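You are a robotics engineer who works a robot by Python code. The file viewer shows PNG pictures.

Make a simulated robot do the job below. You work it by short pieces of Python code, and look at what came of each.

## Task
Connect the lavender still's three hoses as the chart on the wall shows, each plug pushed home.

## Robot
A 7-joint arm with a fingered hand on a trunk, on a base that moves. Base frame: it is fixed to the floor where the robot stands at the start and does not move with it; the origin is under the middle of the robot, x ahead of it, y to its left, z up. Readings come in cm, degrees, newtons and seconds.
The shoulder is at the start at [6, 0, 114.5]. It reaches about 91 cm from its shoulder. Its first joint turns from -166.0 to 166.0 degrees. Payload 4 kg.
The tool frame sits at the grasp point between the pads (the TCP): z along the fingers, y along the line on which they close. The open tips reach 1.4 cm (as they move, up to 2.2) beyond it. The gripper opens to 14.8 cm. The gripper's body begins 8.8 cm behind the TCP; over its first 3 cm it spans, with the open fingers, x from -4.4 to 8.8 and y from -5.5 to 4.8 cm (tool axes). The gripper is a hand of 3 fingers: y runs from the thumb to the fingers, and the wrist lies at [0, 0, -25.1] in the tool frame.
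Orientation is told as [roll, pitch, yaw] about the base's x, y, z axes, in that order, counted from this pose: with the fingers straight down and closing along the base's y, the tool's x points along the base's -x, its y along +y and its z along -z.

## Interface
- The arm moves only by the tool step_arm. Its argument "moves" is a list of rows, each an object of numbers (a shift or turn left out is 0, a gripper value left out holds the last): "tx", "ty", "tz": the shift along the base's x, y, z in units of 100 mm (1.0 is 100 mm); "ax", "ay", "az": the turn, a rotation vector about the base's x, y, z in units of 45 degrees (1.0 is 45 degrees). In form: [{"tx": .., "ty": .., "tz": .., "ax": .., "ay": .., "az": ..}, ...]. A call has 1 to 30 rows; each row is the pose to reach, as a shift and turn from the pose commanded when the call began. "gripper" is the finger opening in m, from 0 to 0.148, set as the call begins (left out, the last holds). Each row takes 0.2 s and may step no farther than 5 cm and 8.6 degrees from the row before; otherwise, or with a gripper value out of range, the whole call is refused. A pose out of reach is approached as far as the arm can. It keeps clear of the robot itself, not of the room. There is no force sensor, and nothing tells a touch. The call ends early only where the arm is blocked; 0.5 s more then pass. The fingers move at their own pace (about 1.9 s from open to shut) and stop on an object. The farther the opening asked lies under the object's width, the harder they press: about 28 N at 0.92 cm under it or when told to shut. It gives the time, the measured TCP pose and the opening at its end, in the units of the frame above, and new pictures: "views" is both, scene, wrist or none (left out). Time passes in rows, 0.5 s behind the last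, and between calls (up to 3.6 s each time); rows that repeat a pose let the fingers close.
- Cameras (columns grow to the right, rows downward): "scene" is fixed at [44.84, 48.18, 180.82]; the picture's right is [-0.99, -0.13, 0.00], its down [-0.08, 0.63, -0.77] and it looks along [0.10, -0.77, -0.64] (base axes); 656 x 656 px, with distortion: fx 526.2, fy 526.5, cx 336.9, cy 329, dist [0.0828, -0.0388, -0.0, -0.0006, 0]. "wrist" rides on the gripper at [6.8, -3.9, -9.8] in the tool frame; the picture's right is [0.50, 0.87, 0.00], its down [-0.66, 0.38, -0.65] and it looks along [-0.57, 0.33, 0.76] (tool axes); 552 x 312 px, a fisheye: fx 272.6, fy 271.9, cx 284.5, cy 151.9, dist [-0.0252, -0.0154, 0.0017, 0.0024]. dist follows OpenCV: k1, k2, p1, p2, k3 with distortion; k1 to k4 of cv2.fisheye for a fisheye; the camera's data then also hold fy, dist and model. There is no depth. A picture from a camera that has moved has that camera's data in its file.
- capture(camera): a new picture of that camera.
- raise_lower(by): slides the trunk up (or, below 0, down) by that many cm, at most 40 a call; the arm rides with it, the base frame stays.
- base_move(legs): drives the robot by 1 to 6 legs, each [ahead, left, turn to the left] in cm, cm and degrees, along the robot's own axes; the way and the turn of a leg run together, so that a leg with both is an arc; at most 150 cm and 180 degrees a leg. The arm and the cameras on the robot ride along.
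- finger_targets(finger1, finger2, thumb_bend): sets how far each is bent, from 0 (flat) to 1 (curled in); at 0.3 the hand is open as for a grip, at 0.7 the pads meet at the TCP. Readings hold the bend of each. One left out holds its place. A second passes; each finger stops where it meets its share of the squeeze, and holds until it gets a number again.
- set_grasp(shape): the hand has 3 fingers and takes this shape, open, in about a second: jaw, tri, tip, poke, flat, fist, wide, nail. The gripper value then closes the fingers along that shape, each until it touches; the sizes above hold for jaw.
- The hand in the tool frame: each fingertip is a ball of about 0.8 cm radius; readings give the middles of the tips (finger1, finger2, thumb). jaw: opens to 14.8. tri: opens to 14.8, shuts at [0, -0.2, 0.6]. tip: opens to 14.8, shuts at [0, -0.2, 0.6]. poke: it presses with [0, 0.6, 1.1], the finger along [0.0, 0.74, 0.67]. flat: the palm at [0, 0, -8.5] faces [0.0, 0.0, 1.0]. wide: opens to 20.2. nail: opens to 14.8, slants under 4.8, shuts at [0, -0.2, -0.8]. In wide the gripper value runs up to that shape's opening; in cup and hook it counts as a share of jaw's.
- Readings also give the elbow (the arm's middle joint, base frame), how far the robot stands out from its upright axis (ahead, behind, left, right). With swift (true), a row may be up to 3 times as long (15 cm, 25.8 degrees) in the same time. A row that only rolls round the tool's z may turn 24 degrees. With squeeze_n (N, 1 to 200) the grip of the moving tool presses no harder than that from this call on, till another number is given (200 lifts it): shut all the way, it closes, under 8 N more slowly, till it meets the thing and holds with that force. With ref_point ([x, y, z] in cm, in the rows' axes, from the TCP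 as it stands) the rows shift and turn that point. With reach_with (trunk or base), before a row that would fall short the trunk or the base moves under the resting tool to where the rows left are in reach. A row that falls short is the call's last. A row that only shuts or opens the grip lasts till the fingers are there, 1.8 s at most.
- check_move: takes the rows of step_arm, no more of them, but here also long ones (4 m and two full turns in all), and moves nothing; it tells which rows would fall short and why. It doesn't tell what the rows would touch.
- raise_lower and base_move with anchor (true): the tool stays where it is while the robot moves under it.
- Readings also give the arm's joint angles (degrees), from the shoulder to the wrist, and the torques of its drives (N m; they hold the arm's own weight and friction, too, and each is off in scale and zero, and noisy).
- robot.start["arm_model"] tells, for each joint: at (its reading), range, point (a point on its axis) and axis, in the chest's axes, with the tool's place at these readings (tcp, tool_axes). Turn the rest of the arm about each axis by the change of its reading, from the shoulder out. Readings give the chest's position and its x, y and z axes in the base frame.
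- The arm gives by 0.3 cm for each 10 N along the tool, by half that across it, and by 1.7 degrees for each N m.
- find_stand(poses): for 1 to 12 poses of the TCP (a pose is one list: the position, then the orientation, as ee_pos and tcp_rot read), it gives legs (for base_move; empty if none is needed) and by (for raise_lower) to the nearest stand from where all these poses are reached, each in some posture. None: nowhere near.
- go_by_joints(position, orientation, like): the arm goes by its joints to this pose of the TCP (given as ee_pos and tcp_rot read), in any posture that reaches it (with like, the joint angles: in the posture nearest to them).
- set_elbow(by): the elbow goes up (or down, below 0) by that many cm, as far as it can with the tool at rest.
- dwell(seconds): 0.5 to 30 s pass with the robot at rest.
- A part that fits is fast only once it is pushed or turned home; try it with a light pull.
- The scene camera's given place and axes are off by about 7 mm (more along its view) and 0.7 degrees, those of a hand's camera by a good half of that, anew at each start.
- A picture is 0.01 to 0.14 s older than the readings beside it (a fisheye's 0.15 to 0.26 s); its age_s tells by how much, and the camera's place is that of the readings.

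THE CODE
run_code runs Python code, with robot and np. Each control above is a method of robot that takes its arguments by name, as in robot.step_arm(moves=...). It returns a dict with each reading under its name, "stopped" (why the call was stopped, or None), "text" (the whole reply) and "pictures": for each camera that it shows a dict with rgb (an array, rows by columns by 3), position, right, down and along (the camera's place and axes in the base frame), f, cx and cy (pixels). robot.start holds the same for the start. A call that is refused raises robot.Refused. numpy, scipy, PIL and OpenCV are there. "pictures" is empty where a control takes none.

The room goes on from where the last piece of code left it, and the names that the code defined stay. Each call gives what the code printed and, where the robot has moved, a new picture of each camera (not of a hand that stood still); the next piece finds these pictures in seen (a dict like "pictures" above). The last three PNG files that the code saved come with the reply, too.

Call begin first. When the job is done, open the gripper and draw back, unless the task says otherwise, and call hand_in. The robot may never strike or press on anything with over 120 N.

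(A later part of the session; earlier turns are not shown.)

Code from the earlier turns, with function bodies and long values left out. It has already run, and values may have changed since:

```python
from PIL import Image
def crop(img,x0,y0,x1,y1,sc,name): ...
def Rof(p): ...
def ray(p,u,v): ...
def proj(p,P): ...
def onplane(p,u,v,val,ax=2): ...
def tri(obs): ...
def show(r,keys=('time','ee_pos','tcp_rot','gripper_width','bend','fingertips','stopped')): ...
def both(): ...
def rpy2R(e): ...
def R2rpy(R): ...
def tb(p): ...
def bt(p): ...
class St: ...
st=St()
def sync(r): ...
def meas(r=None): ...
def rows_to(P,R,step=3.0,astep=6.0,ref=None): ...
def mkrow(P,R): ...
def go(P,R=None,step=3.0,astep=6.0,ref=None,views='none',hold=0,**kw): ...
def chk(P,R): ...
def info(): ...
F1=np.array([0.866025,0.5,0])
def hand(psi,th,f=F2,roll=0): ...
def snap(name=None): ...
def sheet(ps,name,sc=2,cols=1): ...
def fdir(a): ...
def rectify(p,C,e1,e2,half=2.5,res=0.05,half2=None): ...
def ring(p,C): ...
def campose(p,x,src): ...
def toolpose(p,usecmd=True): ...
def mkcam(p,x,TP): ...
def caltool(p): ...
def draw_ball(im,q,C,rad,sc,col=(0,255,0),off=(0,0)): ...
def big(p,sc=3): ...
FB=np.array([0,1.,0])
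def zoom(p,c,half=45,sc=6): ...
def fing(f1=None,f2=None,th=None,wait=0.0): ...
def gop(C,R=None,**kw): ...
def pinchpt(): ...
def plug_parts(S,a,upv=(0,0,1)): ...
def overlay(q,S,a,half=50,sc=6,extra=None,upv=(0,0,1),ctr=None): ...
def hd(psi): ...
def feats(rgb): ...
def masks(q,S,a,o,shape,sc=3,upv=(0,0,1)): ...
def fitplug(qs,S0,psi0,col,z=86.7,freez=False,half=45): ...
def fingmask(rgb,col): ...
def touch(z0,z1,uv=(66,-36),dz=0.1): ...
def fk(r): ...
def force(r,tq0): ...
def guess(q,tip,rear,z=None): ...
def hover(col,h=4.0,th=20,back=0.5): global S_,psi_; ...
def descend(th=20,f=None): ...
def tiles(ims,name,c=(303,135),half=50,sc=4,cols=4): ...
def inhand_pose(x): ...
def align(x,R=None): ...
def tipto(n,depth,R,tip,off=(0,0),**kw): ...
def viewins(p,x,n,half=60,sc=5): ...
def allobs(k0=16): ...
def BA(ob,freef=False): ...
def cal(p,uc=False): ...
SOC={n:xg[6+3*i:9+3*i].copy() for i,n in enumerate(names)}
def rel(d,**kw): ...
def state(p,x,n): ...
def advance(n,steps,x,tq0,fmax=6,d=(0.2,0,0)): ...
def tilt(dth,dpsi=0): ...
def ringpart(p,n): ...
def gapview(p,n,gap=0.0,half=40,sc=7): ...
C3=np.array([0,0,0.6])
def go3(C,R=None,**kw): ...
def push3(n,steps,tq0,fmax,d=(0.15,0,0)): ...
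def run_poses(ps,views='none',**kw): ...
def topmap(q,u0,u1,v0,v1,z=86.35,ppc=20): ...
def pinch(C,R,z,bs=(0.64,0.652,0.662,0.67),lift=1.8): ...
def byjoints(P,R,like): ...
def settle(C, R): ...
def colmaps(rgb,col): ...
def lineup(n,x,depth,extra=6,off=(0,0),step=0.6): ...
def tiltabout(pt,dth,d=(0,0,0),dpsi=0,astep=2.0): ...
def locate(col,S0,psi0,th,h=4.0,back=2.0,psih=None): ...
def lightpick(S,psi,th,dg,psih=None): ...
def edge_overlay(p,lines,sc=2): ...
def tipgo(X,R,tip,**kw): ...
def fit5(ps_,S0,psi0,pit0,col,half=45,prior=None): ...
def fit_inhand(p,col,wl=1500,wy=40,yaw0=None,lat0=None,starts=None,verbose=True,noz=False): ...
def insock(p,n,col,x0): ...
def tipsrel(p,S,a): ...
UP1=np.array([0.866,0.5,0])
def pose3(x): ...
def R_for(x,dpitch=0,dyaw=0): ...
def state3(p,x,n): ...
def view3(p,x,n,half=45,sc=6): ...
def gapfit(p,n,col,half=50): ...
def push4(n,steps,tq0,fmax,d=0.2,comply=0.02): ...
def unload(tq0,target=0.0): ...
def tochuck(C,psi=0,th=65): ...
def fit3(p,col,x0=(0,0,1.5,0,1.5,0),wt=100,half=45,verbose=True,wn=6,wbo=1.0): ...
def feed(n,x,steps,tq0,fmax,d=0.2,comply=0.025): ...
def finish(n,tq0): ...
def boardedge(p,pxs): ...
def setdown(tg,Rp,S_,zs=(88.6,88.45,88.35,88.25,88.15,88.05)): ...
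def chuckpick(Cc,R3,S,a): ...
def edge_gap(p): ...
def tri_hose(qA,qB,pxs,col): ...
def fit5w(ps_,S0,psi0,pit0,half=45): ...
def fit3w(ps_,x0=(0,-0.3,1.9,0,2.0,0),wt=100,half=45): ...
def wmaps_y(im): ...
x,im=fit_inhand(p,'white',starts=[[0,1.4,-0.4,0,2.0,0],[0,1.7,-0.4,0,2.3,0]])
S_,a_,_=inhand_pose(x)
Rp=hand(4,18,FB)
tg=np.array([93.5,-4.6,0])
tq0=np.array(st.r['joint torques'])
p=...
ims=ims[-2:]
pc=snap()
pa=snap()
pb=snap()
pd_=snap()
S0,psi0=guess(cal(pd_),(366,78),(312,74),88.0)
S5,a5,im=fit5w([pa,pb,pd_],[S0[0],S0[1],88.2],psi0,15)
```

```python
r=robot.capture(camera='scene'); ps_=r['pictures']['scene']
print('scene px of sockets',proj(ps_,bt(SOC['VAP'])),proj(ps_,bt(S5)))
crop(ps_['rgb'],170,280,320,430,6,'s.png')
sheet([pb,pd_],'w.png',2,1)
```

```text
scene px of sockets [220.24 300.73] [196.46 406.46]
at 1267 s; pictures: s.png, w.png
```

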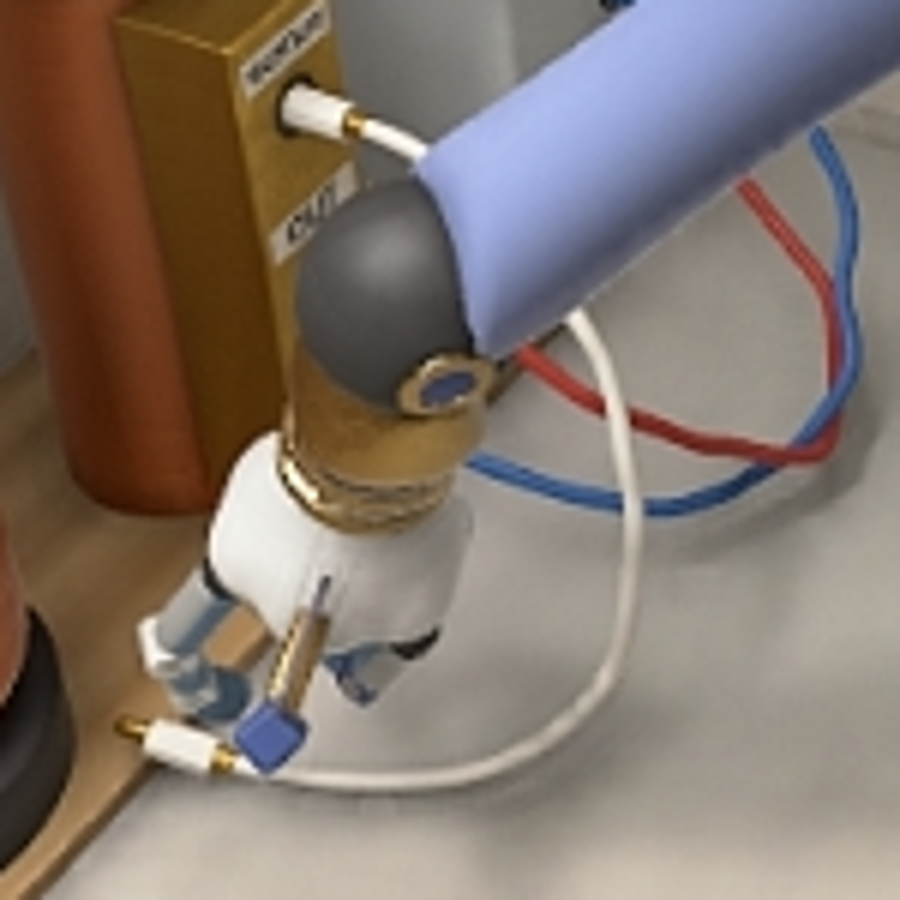

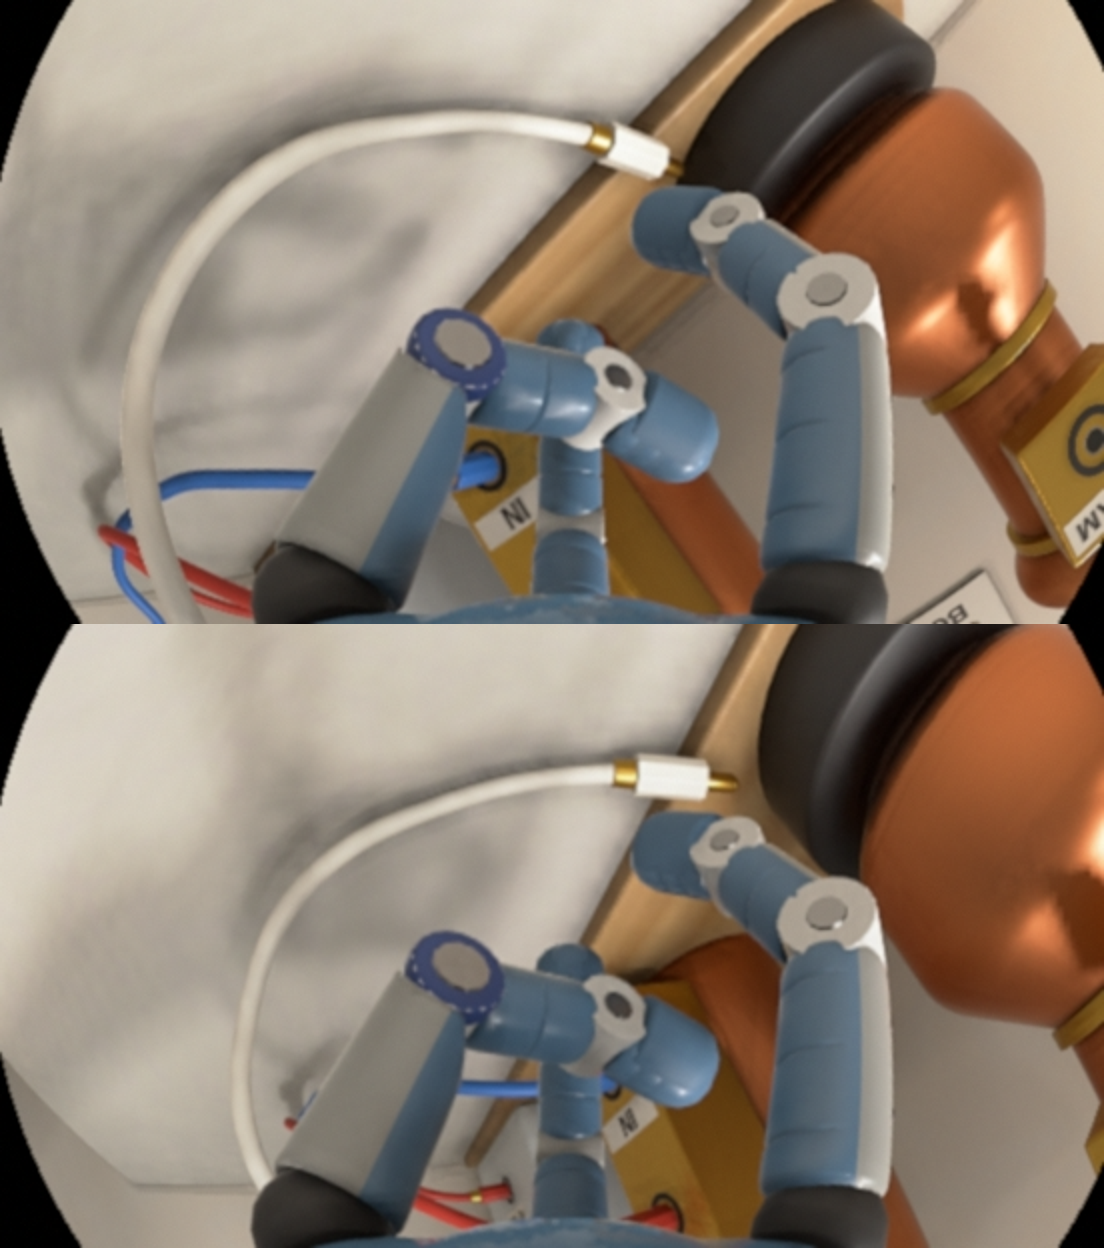

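```python
from scipy.interpolate import splprep,splev
def curve(pts):
    tck,_=splprep(np.array(pts,float).T,s=0,k=3); return np.array(splev(np.linspace(0,1,400),tck)).T
cB=curve([(590,134),(500,122),(400,127),(310,149),(230,200),(170,290),(140,390),(143,490),(190,620)])/2
cS=curve([(240,768),(330,778),(420,778),(500,762),(570,722),(615,670),(633,560),(625,440),(600,360),(572,315)])/6+[170,280]+[-0.3,2.3]
ptsD=np.array([(560,775),(480,792),(400,820),(330,866),(275,930),(247,1010),(243,1100),(262,1185)],float); ptsD[:,1]-=624; ptsD/=2
qD,qB=cal(pd_),cal(pb); H=[]
for px in ptsD:
    o,d=ray(qD,*px); ts=np.arange(6,30,0.1); X=o+ts[:,None]*d; X=X[X[:,2]>86.1]
    dS=np.linalg.norm(proj(ps_,X)[:,None]-cS[None],axis=2).min(1); dB=np.linalg.norm(proj(qB,X)[:,None]-cB[None],axis=2).min(1)
    i=(dS+0.3*dB).argmin(); H.append(tb(X[i])); print(tb(X[dS.argmin()]).round(1),tb(X[dB.argmin()]).round(1),tb(X[i]).round(1))
H=np.array(H)
for ph in (0,8,15,20):
  for th in (60,67):
    R_=hand(ph,th,F1); C_=np.array([91.45,-3.15,87.85]); z=tb(R_[:,2]); d=H-C_; s=-(d@z); rr=np.linalg.norm(d+np.outer(s,z),axis=1)
    print(ph,th,[(round(float(a),1),round(float(b),1)) for a,b in zip(s,rr)])
```

```text
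[85.5 -1.  91.8] [88.1 -3.9 87.2] [88.  -3.8 87.4]
[83.8 -1.9 91.5] [85.3 -4.6 87.5] [85.2 -4.3 87.9]
[82.1 -3.4 90.7] [82.4 -4.5 89.3] [82.4 -4.2 89.7]
[80.4 -6.1 89.4] [80.6 -9.2 86.1] [80.2 -2.2 93.8]
[78.6 -8.3 90. ] [78.5 -9.8 88.7] [78.5 -9.7 88.7]
[ 77.4 -10.6  91.5] [ 77.3 -11.4  90.9] [ 77.3 -11.1  91.2]
[ 77.  -11.7  94.2] [ 76.8 -12.6  93.8] [ 76.9 -11.7  94.2]
[ 77.2 -12.6  96.9] [ 77.  -14.1  96.5] [ 77.2 -12.6  96.9]
0 60 [(2.7, 2.2), (5.5, 3.3), (8.8, 3.2), (12.7, 1.1), (11.7, 8.7), (13.9, 9.0), (15.7, 8.8), (16.9, 9.5)]
0 67 [(3.0, 1.9), (5.8, 2.7), (9.1, 2.2), (12.7, 1.5), (12.3, 7.8), (14.3, 8.3), (15.8, 8.6), (16.7, 9.9)]
8 60 [(2.8, 2.2), (5.6, 3.2), (8.8, 3.0), (12.5, 2.6), (12.4, 7.7), (14.7, 7.5), (16.6, 6.9), (17.9, 7.4)]
8 67 [(3.0, 1.8), (5.9, 2.5), (9.1, 1.9), (12.4, 2.8), (13.0, 6.6), (15.2, 6.5), (16.8, 6.5), (17.8, 7.8)]
15 60 [(2.8, 2.2), (5.6, 3.2), (8.8, 3.2), (12.2, 3.9), (12.8, 7.0), (15.3, 6.4), (17.2, 5.3), (18.6, 5.5)]
15 67 [(3.0, 1.8), (5.9, 2.5), (9.0, 2.3), (12.1, 4.1), (13.5, 5.6), (15.8, 5.0), (17.4, 4.6), (18.5, 5.8)]
20 60 [(2.7, 2.2), (5.5, 3.3), (8.6, 3.6), (11.8, 4.8), (13.0, 6.7), (15.5, 5.8), (17.5, 4.2), (19.0, 4.1)]
20 67 [(3.0, 1.9), (5.8, 2.6), (8.9, 2.8), (11.7, 5.0), (13.6, 5.1), (16.0, 4.1), (17.7, 3.2), (18.9, 4.4)]
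at 1267 s; pictures: none, as the robot has not moved
```

```python
gop([82,0,99],hand(0,25,FB),step=2)
gop([76,1,106],hand(5,32,FB),step=2.5)
fing(0.5,0.5); fing(th=0.5); st.r=robot.set_grasp(shape='tri'); go(st.P,hold=3,gripper=0.028)
go3([76,1,107],hand(8,36,F1),step=2.5); info()
st.r=robot.set_elbow(by=25); info()
```

```text
fing [0.5, 0.5, 1.0] [[3.94, 2.13, 0.57], [-4.0, 2.17, 0.61], [0.05, 2.77, -3.8]] None
fing [0.5, 0.5, 0.59] [[3.89, 2.33, 0.54], [-3.86, 2.31, 0.59], [-0.03, -1.83, -0.16]] None
t 1278.2 tcp(uvz) [ 75.69   1.03 107.68] err [0.04 0.08 0.19] aerr [-0.09  0.05  0.02] 
 q [17.2, 12.6, 34.3, 122.1, -45.2, 15.6, 107.1] elbow [ 36.59 -10.78 146.84] 
 tips [[1.86, 1.05, 0.59], [-1.94, 1.13, 0.61], [-0.04, -2.25, 0.64]] [0.63, 0.63, 0.62] tq [1.37, -8.12, 1.19, -5.9, -0.13, -0.54, -0.08]
t 1278.6 tcp(uvz) [ 75.68   0.94 107.52] err [ 0.03 -0.02  0.03] aerr [-0.02 -0.02  0.02] 
 q [17.4, 12.7, 34.5, 122.1, -45.1, 15.5, 106.8] elbow [ 36.58 -10.65 146.82] 
 tips [[1.86, 1.05, 0.59], [-1.94, 1.13, 0.61], [-0.04, -2.25, 0.64]] [0.63, 0.63, 0.62] tq [1.03, -8.74, 1.2, -6.27, -0.17, -0.5, -0.09]
at 1279 s; pictures: scene, wrist
```

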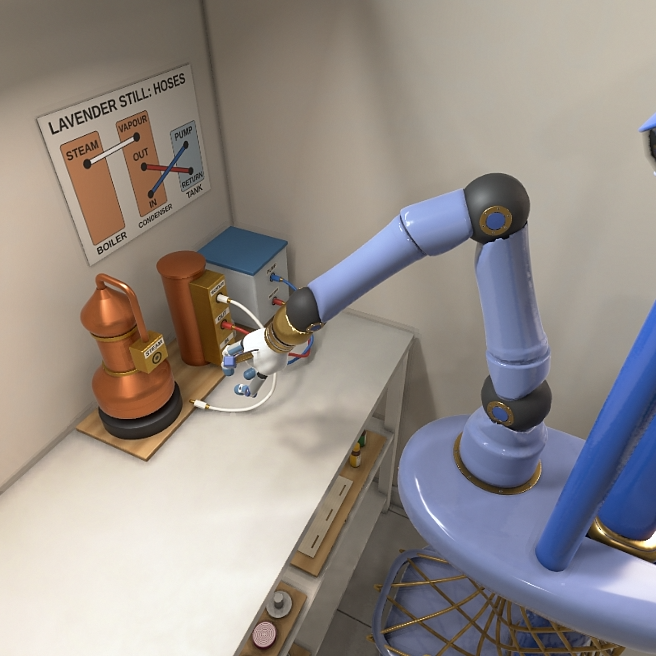

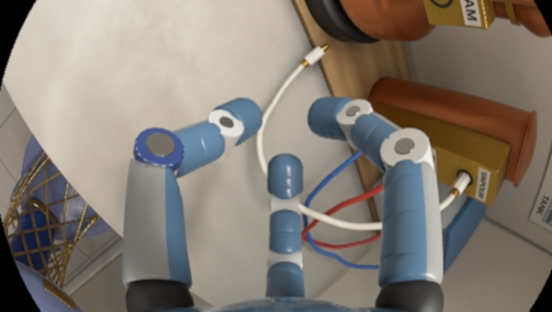

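```python
Rf=hand(9,55,F1); Pf=bt([77,0,107])-Rf@C3
byjoints(Pf,Rf,[-5,12,0,135,15,-22,48]); info()
Cc=np.array([91.45,-3.15,87.85])
go3([85,-2,97],hand(7,60,F1),step=2.5); info()
go3(Cc+[-2.0,2.0,3.5],hand(-5,58,F1),step=1.2,hold=2); v1=snap()
go3(Cc+[-3.0,0.8,2.6],hand(5,64,F1),step=1.0,hold=2); v2=snap()
go3(Cc+[-0.5,0,2.0],hand(9,65,F1),step=1.0,hold=2); v3=snap(); info()
S6,a6,im=fit5w([pb,pd_,v1,v2,v3],S5,18,24); Image.fromarray(im).save('f.png'); tipsrel(v3,S6,a6)
Image.fromarray(big(v3,2)).save('w.png')
```

```text
byjoints None 0.05484166236035426 [-6.4, 11.5, 5.9, 135.9, 9.2, -22.5, 52.6]
t 1280.2 tcp(uvz) [ 76.51  -0.08 107.29] err [-0.01 -0.   -0.05] aerr [-0.06  0.07 -0.22] 
 q [-6.4, 11.5, 5.9, 135.9, 9.2, -22.5, 52.6] elbow [ 36.42  -8.21 147.07] 
 tips [[1.86, 1.05, 0.59], [-1.94, 1.13, 0.61], [-0.04, -2.25, 0.64]] [0.63, 0.63, 0.62] tq [1.38, -9.38, 0.28, -5.5, -0.29, -0.95, 0.0]
t 1282.0 tcp(uvz) [84.38 -2.07 97.4 ] err [-0.1  -0.01  0.1 ] aerr [-0.    0.16 -0.11] 
 q [-2.7, 37.3, 5.7, 124.0, 3.4, -41.1, 54.8] elbow [ 49.39  -8.12 139.49] 
 tips [[1.86, 1.05, 0.59], [-1.94, 1.13, 0.61], [-0.04, -2.25, 0.64]] [0.63, 0.63, 0.62] tq [0.77, -13.92, 0.54, -4.09, -0.06, -1.03, -0.08]
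t 1286.0 tcp(uvz) [90.5  -3.36 90.1 ] err [ 0.09 -0.12 -0.  ] aerr [ 0.08 -0.04 -0.15] 
 q [-0.2, 55.5, 4.3, 109.0, -5.3, -49.2, 57.8] elbow [ 56.03  -9.17 130.81] 
 tips [[1.86, 1.05, 0.59], [-1.94, 1.13, 0.61], [-0.04, -2.25, 0.64]] [0.63, 0.63, 0.62] tq [0.81, -16.07, 0.74, -3.76, 0.0, -1.07, -0.11]
fit5w [93.2  -2.57 88.3 ] [19.17 23.95] ferrule end [90.31 -3.57 86.94] 787
  tip [91.97 -3.03 91.83] along,left,up [ 0.23 -0.03  3.76] r 3.76
  tip [90.93 -5.17 88.87] along,left,up [-2.51 -1.72  1.74] r 2.44
  tip [90.34 -1.34 88.82] along,left,up [-1.89  2.09  1.41] r 2.52
at 1286 s; pictures: scene, wrist, w.png
```

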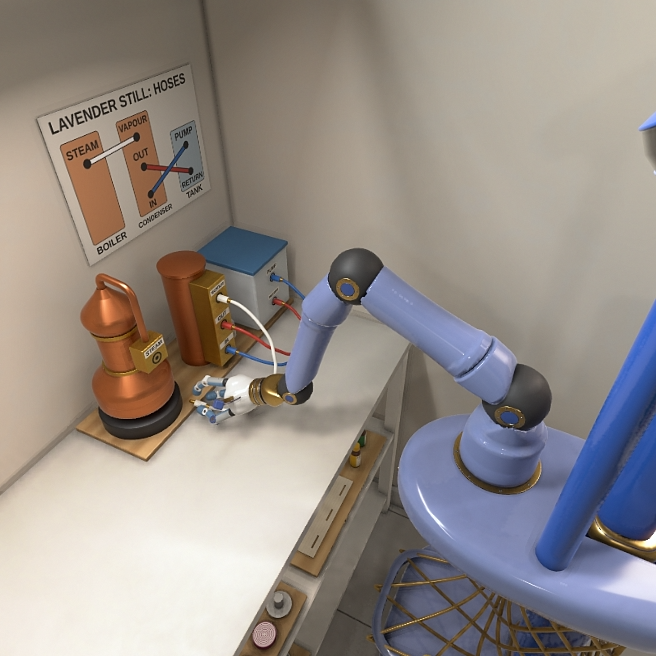

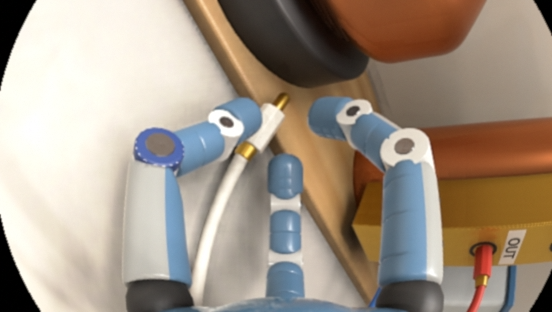

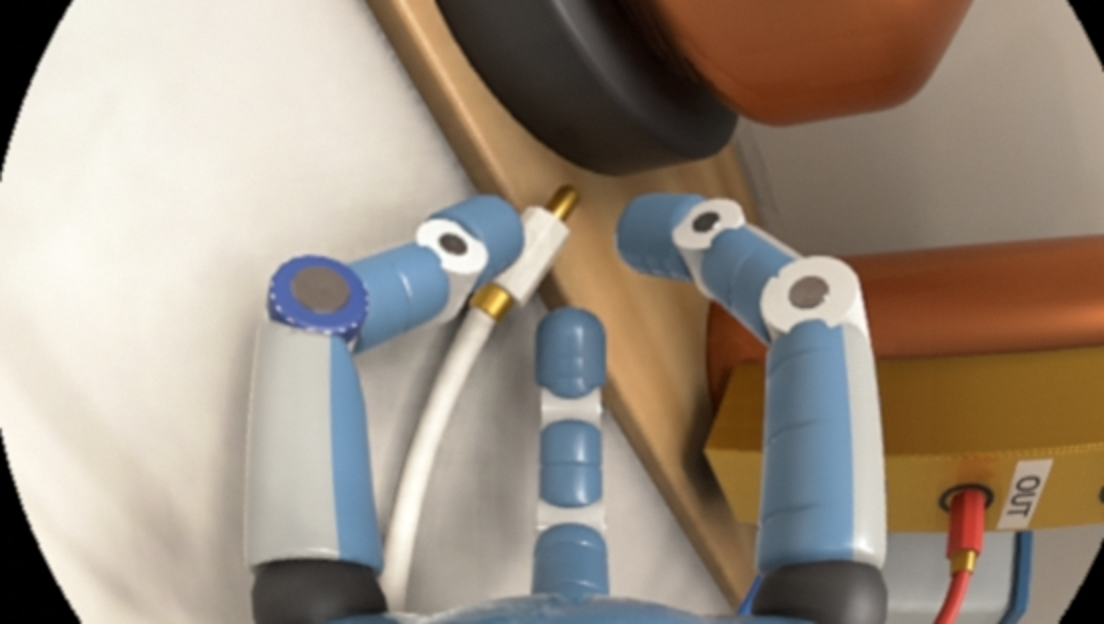

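```python
Cc=np.array([91.72,-3.12,87.83]); R3=hand(12,67,F1)
go3(Cc+[0,0,1.3],R3,step=0.5,hold=1); tq0=np.array(st.r['joint torques']); ims=[snap()]
for dz in (0.8,0.45):
    go3(Cc+[0,0,dz],step=0.3,hold=1); ims.append(snap()); F=force(st.r,tq0); print(dz,F.round(1),tb(meas()[0]-st.P))
go(st.P,hold=2,gripper=0.024)
for dz in (0.2,0.05,-0.05):
    go3(Cc+[0,0,dz],step=0.3,hold=1); ims.append(snap()); F=force(st.r,tq0); print(dz,F.round(1),tb(meas()[0]-st.P))
    if F[2]>2.5: break
S7,a7,im=fit5w([ims[-1]],S6,19,24); tipsrel(ims[-1],S6,a6)
tiles(ims,'t.png',c=(285,135),half=60,sc=4,cols=3)
```

```text
0.8 [-1.5 -0.2  1.1] [ 0.05 -0.11  0.06]
0.45 [-0.5  0.   0.3] [-0.06 -0.04  0.01]
0.2 [-0.3  0.   0.1] [ 0.13 -0.02  0.01]
0.05 [-0.3 -0.   1.6] [0.05 0.08 0.11]
-0.05 [-1.   0.2  2.2] [-0.04 -0.1   0.21]
fit5w [93.2  -2.49 88.2 ] [23.97 23.73] ferrule end [90.4  -3.73 86.85] 108
  tip [92.43 -2.94 89.7 ] along,left,up [-0.21 -0.1   1.62] r 1.63
  tip [91.71 -4.89 87.2 ] along,left,up [-2.43 -1.7  -0.13] r 1.71
  tip [91.01 -1.61 87.05] along,left,up [-2.11  1.62 -0.44] r 1.68
at 1292 s; pictures: scene, wrist, t.png
```

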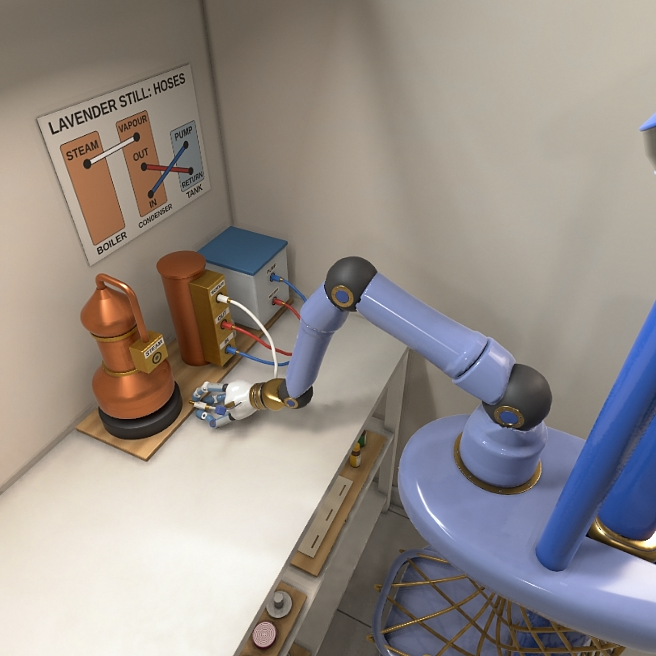

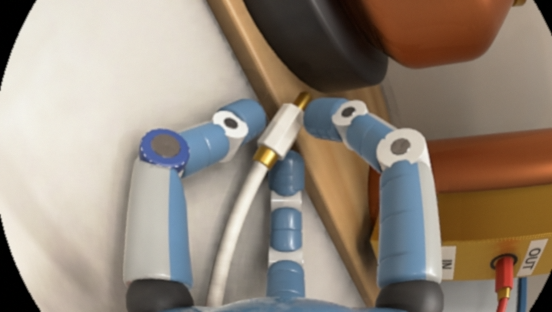

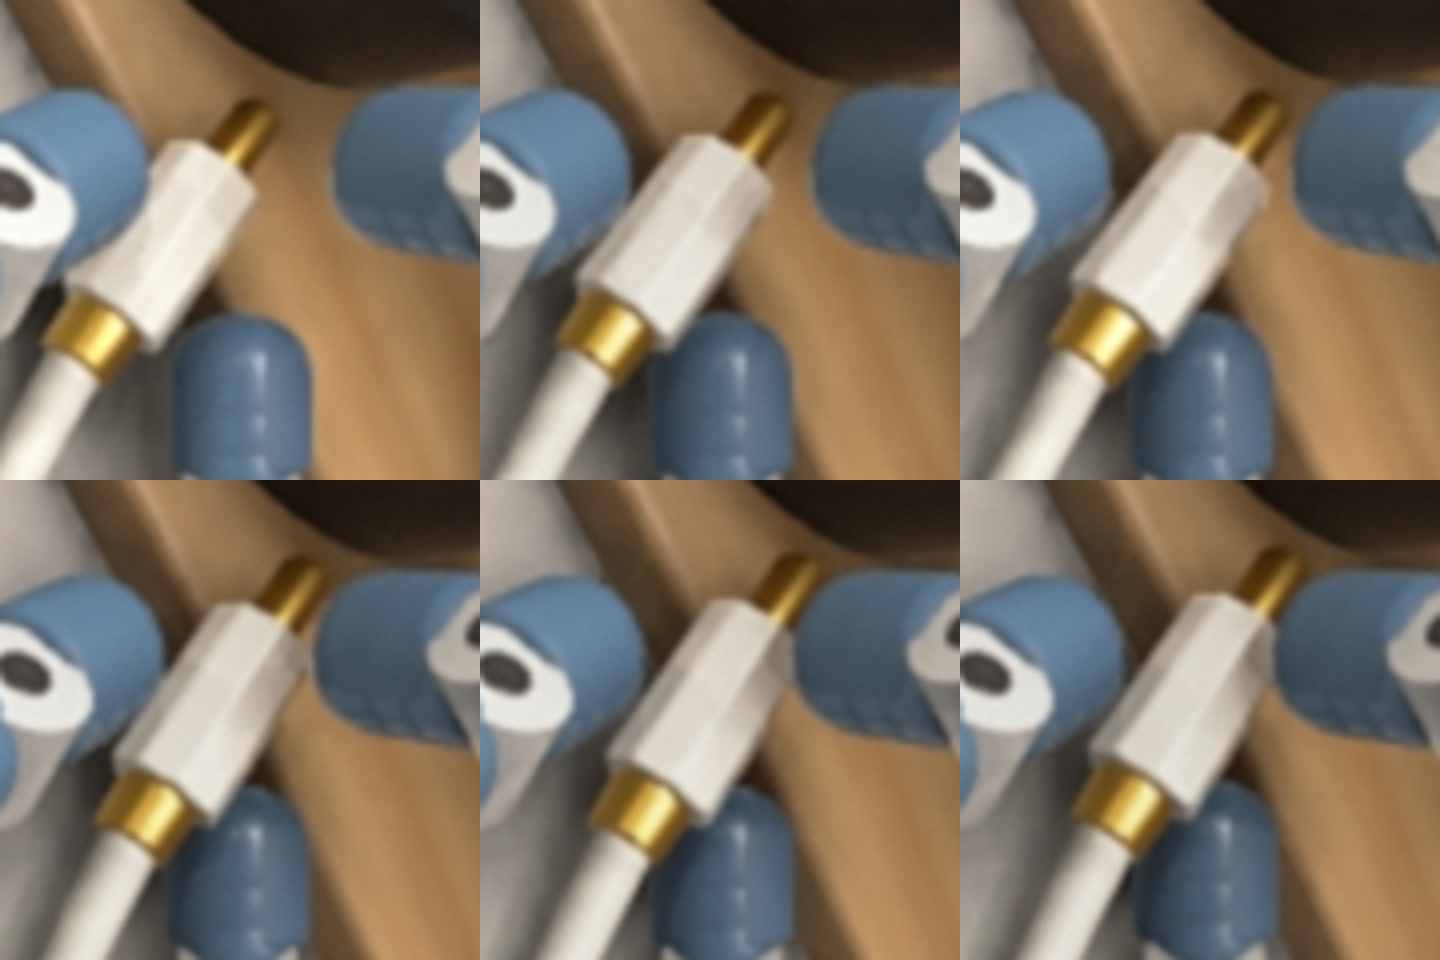

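```python
rel([0.03,0,-0.06],hold=1); ims=[]
for g in (0.020,0.016,0.012,0.008):
    go(st.P,hold=3,gripper=g); ims.append(snap()); print(g,st.r['fingertips'],st.r['gripper_width'],st.r['bend'],force(st.r,tq0).round(1))
tiles(ims,'t.png',c=(285,135),half=60,sc=4,cols=4)
```

```text
0.02 [[1.33, 0.83, 0.5], [-1.36, 0.79, 0.46], [-0.05, -1.65, 0.52]] 2.16 [0.66, 0.66, 0.64] [-1.2 -0.1  2.6]
0.016 [[1.35, 0.89, 0.39], [-1.12, 0.79, 0.43], [0.0, -1.52, 0.52]] 2.02 [0.67, 0.68, 0.65] [0.8 0.6 2.2]
0.012 [[1.35, 0.89, 0.39], [-0.99, 0.76, 0.4], [0.03, -1.37, 0.43]] 2.05 [0.67, 0.69, 0.65] [0.4 0.9 3. ]
0.008 [[1.29, 0.68, 0.39], [-1.11, 0.79, 0.45], [0.03, -1.37, 0.43]] 2.06 [0.67, 0.68, 0.65] [-0.1 -0.   2.1]
at 1298 s; pictures: scene, wrist, t.png
```

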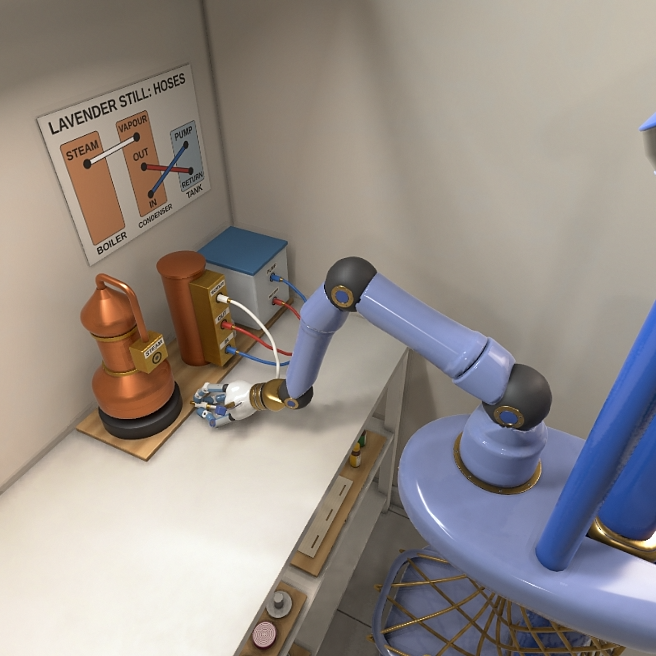

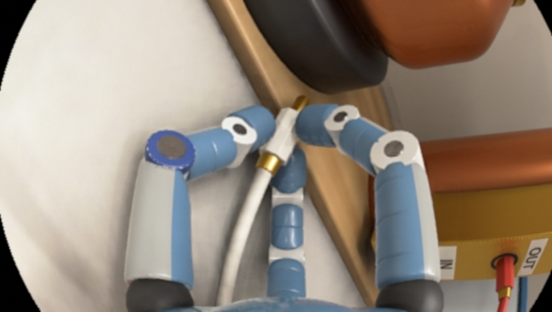

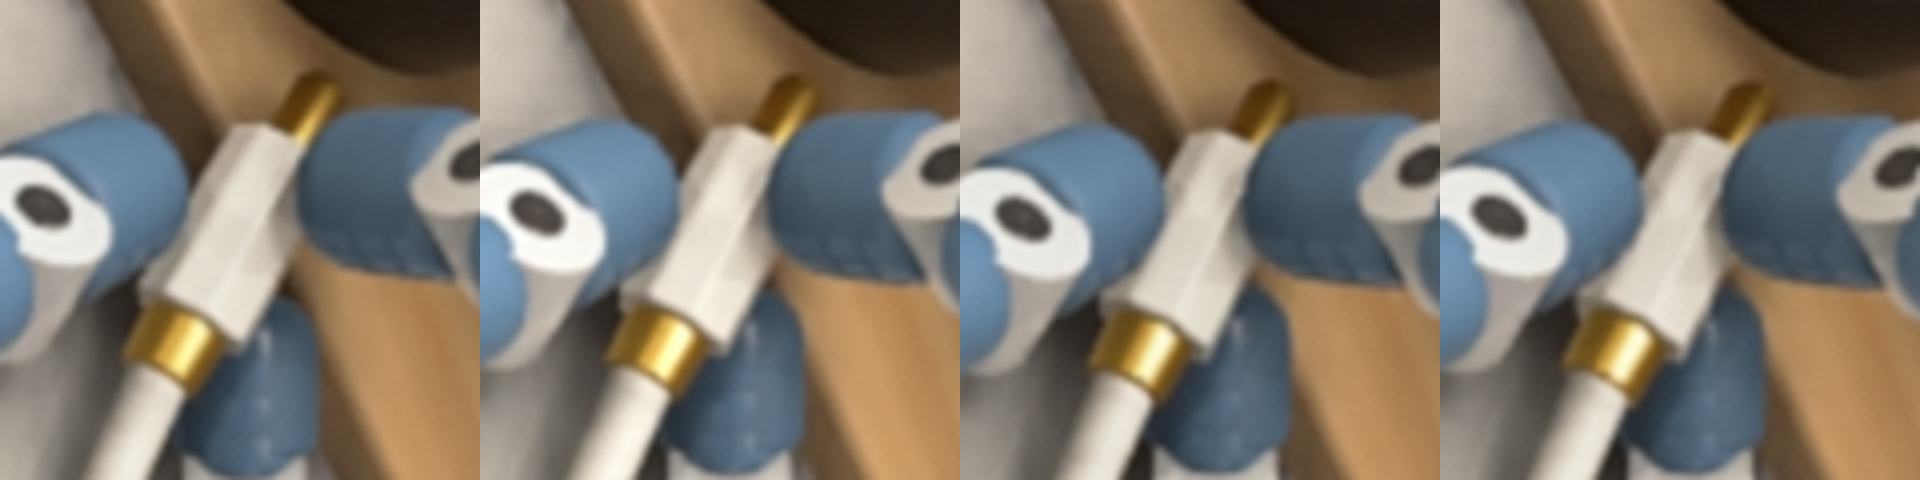

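```python
ims=[]
rel([-0.2,0,0.45],step=0.25,hold=1); ims.append(snap()); print(st.r['fingertips'],force(st.r,tq0).round(1))
go(st.P,hold=3,gripper=0.0); rel([-0.3,0,0.5],step=0.3,hold=1); ims.append(snap()); print(st.r['fingertips'],force(st.r,tq0).round(1))
for k in range(2):
    st.r=robot.dwell(seconds=3); ims.append(snap()); print(st.r['fingertips'],st.r['gripper_width'])
tiles(ims,'t.png',c=(285,135),half=60,sc=4,cols=4)
x3,im=fit3w([(ims[-1],True)],(0,-0.3,1.7,1.0,3.0,0)); Image.fromarray(im).save('f.png')
```

```text
[[1.16, 0.71, 0.37], [-1.03, 0.8, 0.3], [0.04, -1.46, 0.49]] [ 1.7  0.5 -1.2]
[[1.16, 0.71, 0.37], [-1.08, 0.63, 0.37], [0.04, -1.46, 0.49]] [-1.4 -0.1  0.9]
[[1.21, 0.62, 0.36], [-1.08, 0.63, 0.37], [0.04, -1.46, 0.49]] 2.11
[[1.21, 0.62, 0.36], [-1.08, 0.63, 0.37], [0.04, -1.46, 0.49]] 2.1
fit3w [  0.18  -0.25   1.52  13.38  38.66 -34.4 ] tip [1.69 0.17 2.53] r [1.27 1.24 1.2 ] along [-0.53 -1.96 -1.49] cost 107
at 1306 s; pictures: scene, wrist, t.png, f.png
```

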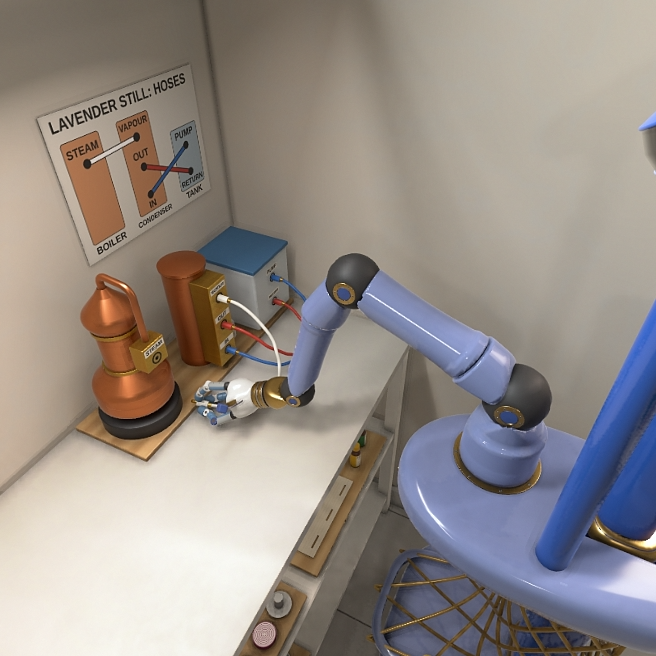

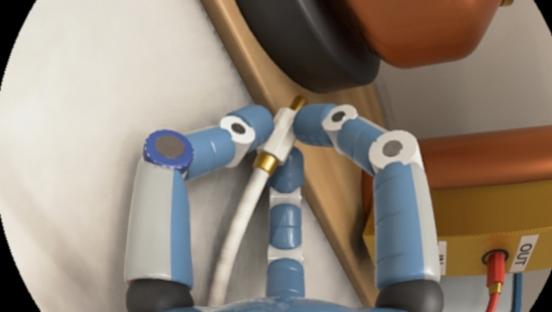

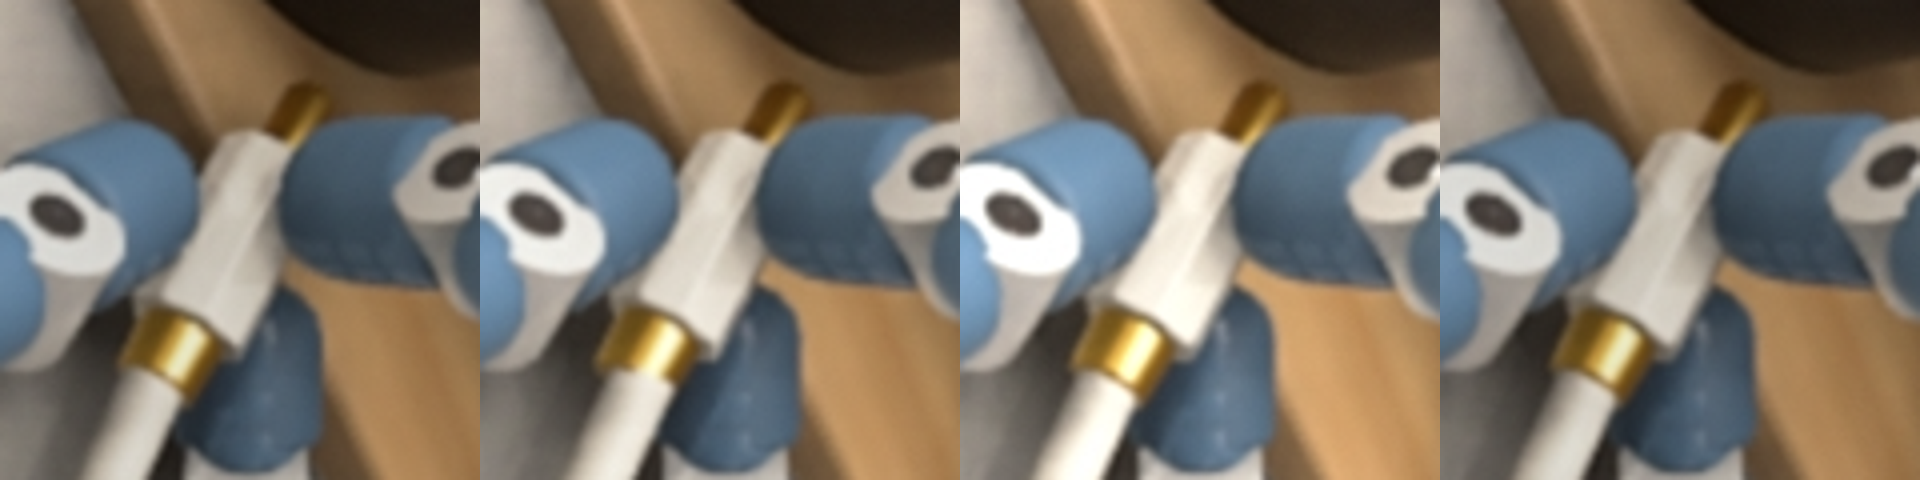

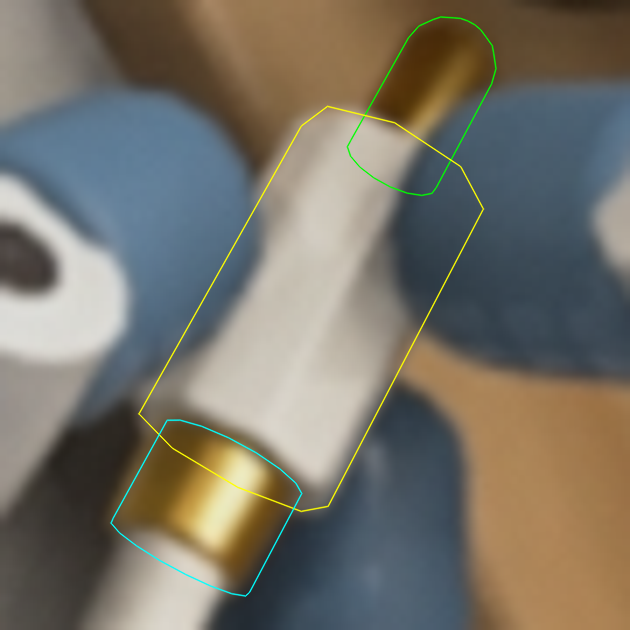

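```python
go3([87,-3,91],hand(8,62,F1),step=0.8,hold=1); pw=snap()
go3([82,-1,93],hand(0,56,F1),step=1.0,hold=2); pg=snap(); print(st.r['fingertips'])
x3,im=fit3w([(pw,True),(pg,False)],x3); Image.fromarray(im).save('g.png')
Ri,tip=R_for(x3); print(chk(bt(SOC['STEAM'])-Ri@tip,Ri)[:80])
go3([84,2,101],Ri,step=1.3,astep=3); p0=snap(); print(st.r['fingertips'])
tipto('STEAM',-5,Ri,tip,step=1.3,astep=3)
tipto('STEAM',-2.5,Ri,tip,step=1.0,hold=2); p1=snap(); info()
X,_=ringpart(p1,'STEAM'); print('ring',X-SOC['STEAM'],state3(p1,x3,'STEAM'))
Image.fromarray(np.hstack([view3(p0,x3,'STEAM',55,5),view3(p1,x3,'STEAM',55,5)])).save('f.png')
```

```text
[[1.21, 0.62, 0.36], [-1.08, 0.63, 0.37], [0.04, -1.46, 0.49]]
fit3w [ 0.04 -0.45  1.64 10.64 37.37 12.57] tip [1.43 0.27 2.69] r [1.42 1.11 1.27] along [-0.54 -1.9  -1.5 ] cost 282
every row is in reach
fingertips at the last pose, as now bent (base frame): [[8
[[1.19, 0.49, 0.28], [-1.18, 0.67, 0.43], [0.04, -1.46, 0.49]]
t 1314.2 tcp(uvz) [ 88.56   3.39 108.16] err [ 0.13 -0.08  0.07] aerr [0.17 0.15 0.21] 
 q [-33.1, 29.5, -16.3, 103.7, 93.5, -15.7, -9.8] elbow [ 43.21   0.2  142.39] 
 tips [[1.07, 0.52, 0.34], [-1.14, 0.61, 0.42], [0.04, -1.46, 0.49]] [0.69, 0.68, 0.65] tq [0.62, -14.33, -1.31, -6.27, -0.3, -0.27, -0.05]
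ring [0.   0.13 0.25] (array([-2.28, -0.07,  0.12]), array([ 0.18, -0.08]))
at 1314 s; pictures: scene, wrist, g.png, f.png
```

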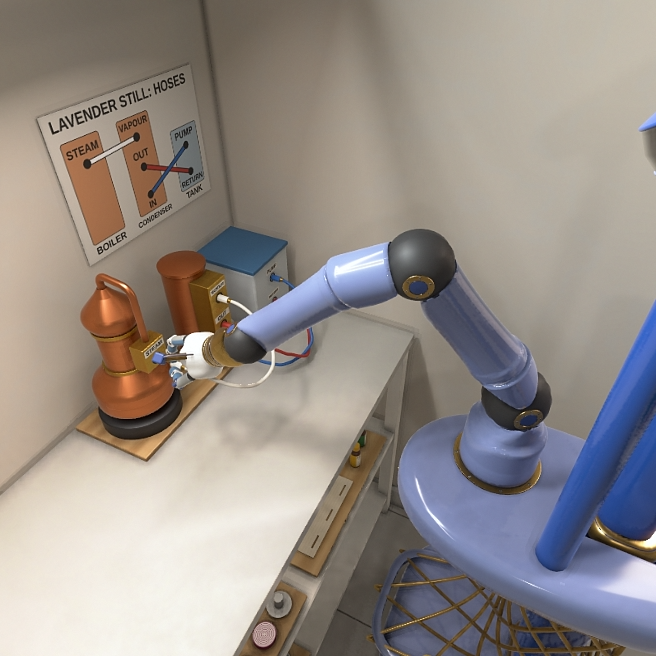

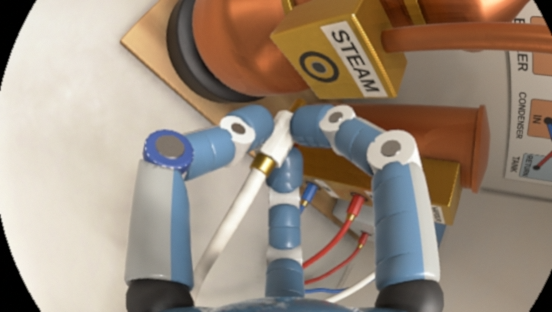

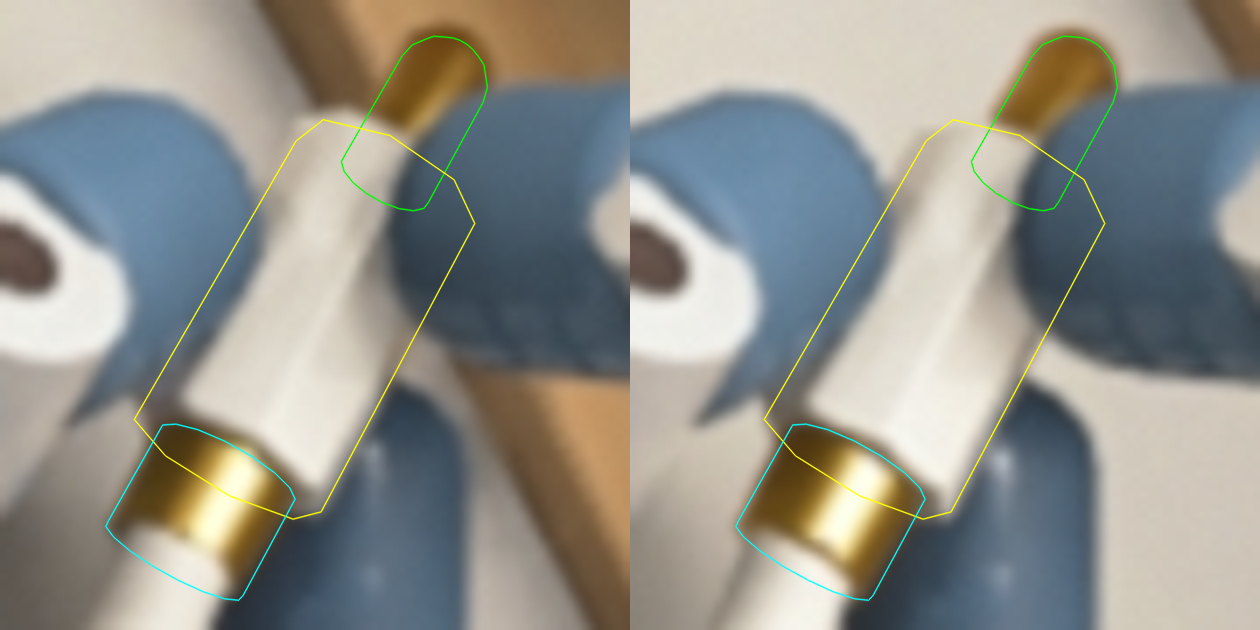

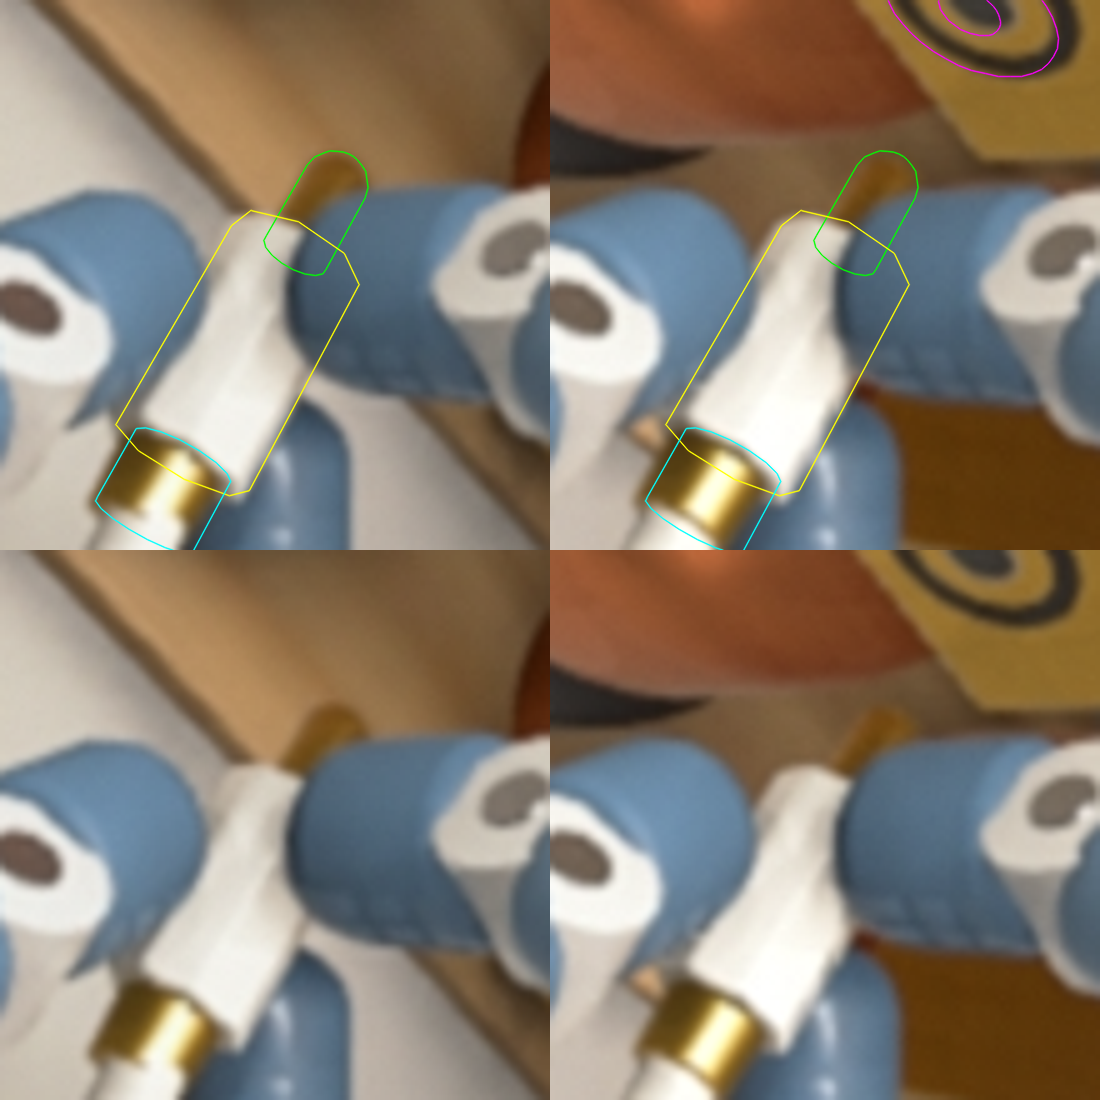

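```python
xa,im0=fit3w([(pg,False)],x3,wt=20)
xb,im1=fit3w([(p0,True)],x3,wt=20)
xc,im2=fit3w([(p1,True)],x3,wt=20)
for x_,p_ in ((xa,pg),(xb,p0),(xc,p1)):
    S,a,_=pose3(x_); upv=UP1-a*(UP1@a); upv/=np.linalg.norm(upv); lf=np.cross(upv,a)
    print([((t-S)@np.array([a,lf,upv]).T).round(2) for t in p_['tips']])
Image.fromarray(np.hstack([im0,im1,im2])).save('f.png')
```

```text
fit3w [ 0.05 -0.43  1.64 10.16 37.06 13.39] tip [1.42 0.28 2.7 ] r [1.42 1.12 1.27] along [-0.55 -1.9  -1.51] cost 148
fit3w [ 0.05 -0.43  1.55 10.84 38.87 13.6 ] tip [1.44 0.29 2.57] r [1.37 1.21 1.27] along [-0.52 -1.83 -1.43] cost 124
fit3w [ 0.08 -0.42  1.52 10.26 39.84 36.1 ] tip [1.47 0.3  2.52] r [1.24 1.18 1.24] along [-0.5  -1.79 -1.42] cost 117
[array([-0.55,  0.02,  1.42]), array([-1.9 , -1.12, -0.04]), array([-1.51,  1.19, -0.43])]
[array([-0.52,  0.14,  1.36]), array([-1.83, -1.21, -0.1 ]), array([-1.43,  1.19, -0.44])]
[array([-0.5 ,  0.  ,  1.24]), array([-1.79, -1.18, -0.11]), array([-1.42,  1.16, -0.44])]
at 1314 s; pictures: f.png
```

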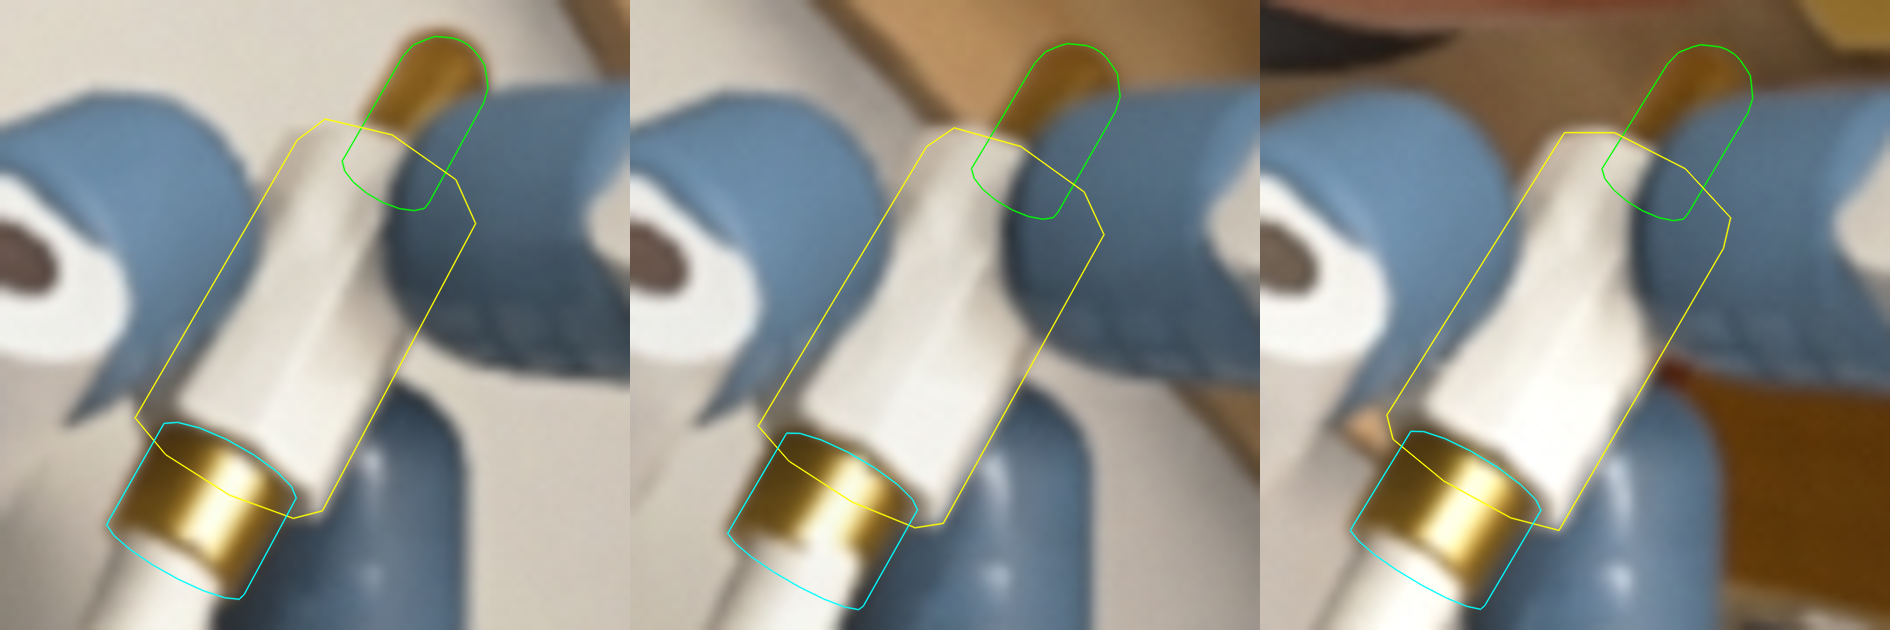

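```python
x3=xc.copy(); Ri,tip=R_for(x3)
tipto('STEAM',-1.0,Ri,tip,off=(0.03,0.05)); p=snap()
print(state3(p,x3,'STEAM'))
X,im=ringpart(p,'STEAM'); print('ring-SOC',X-SOC['STEAM'])
from PIL import Image
v=view3(p,x3,'STEAM'); Image.fromarray(v).save('v.png'); Image.fromarray(im).save('r.png')
print(st.r['fingertips'],st.r['gripper_width'])
pS1=p
```

```text
(array([-0.78,  0.04,  0.21]), array([-0.06, -0.03]))
ring-SOC [0.   0.28 0.18]
[[1.07, 0.52, 0.34], [-1.14, 0.61, 0.42], [0.04, -1.46, 0.49]] 2.1
at 1315 s; pictures: scene, wrist, v.png, r.png
```

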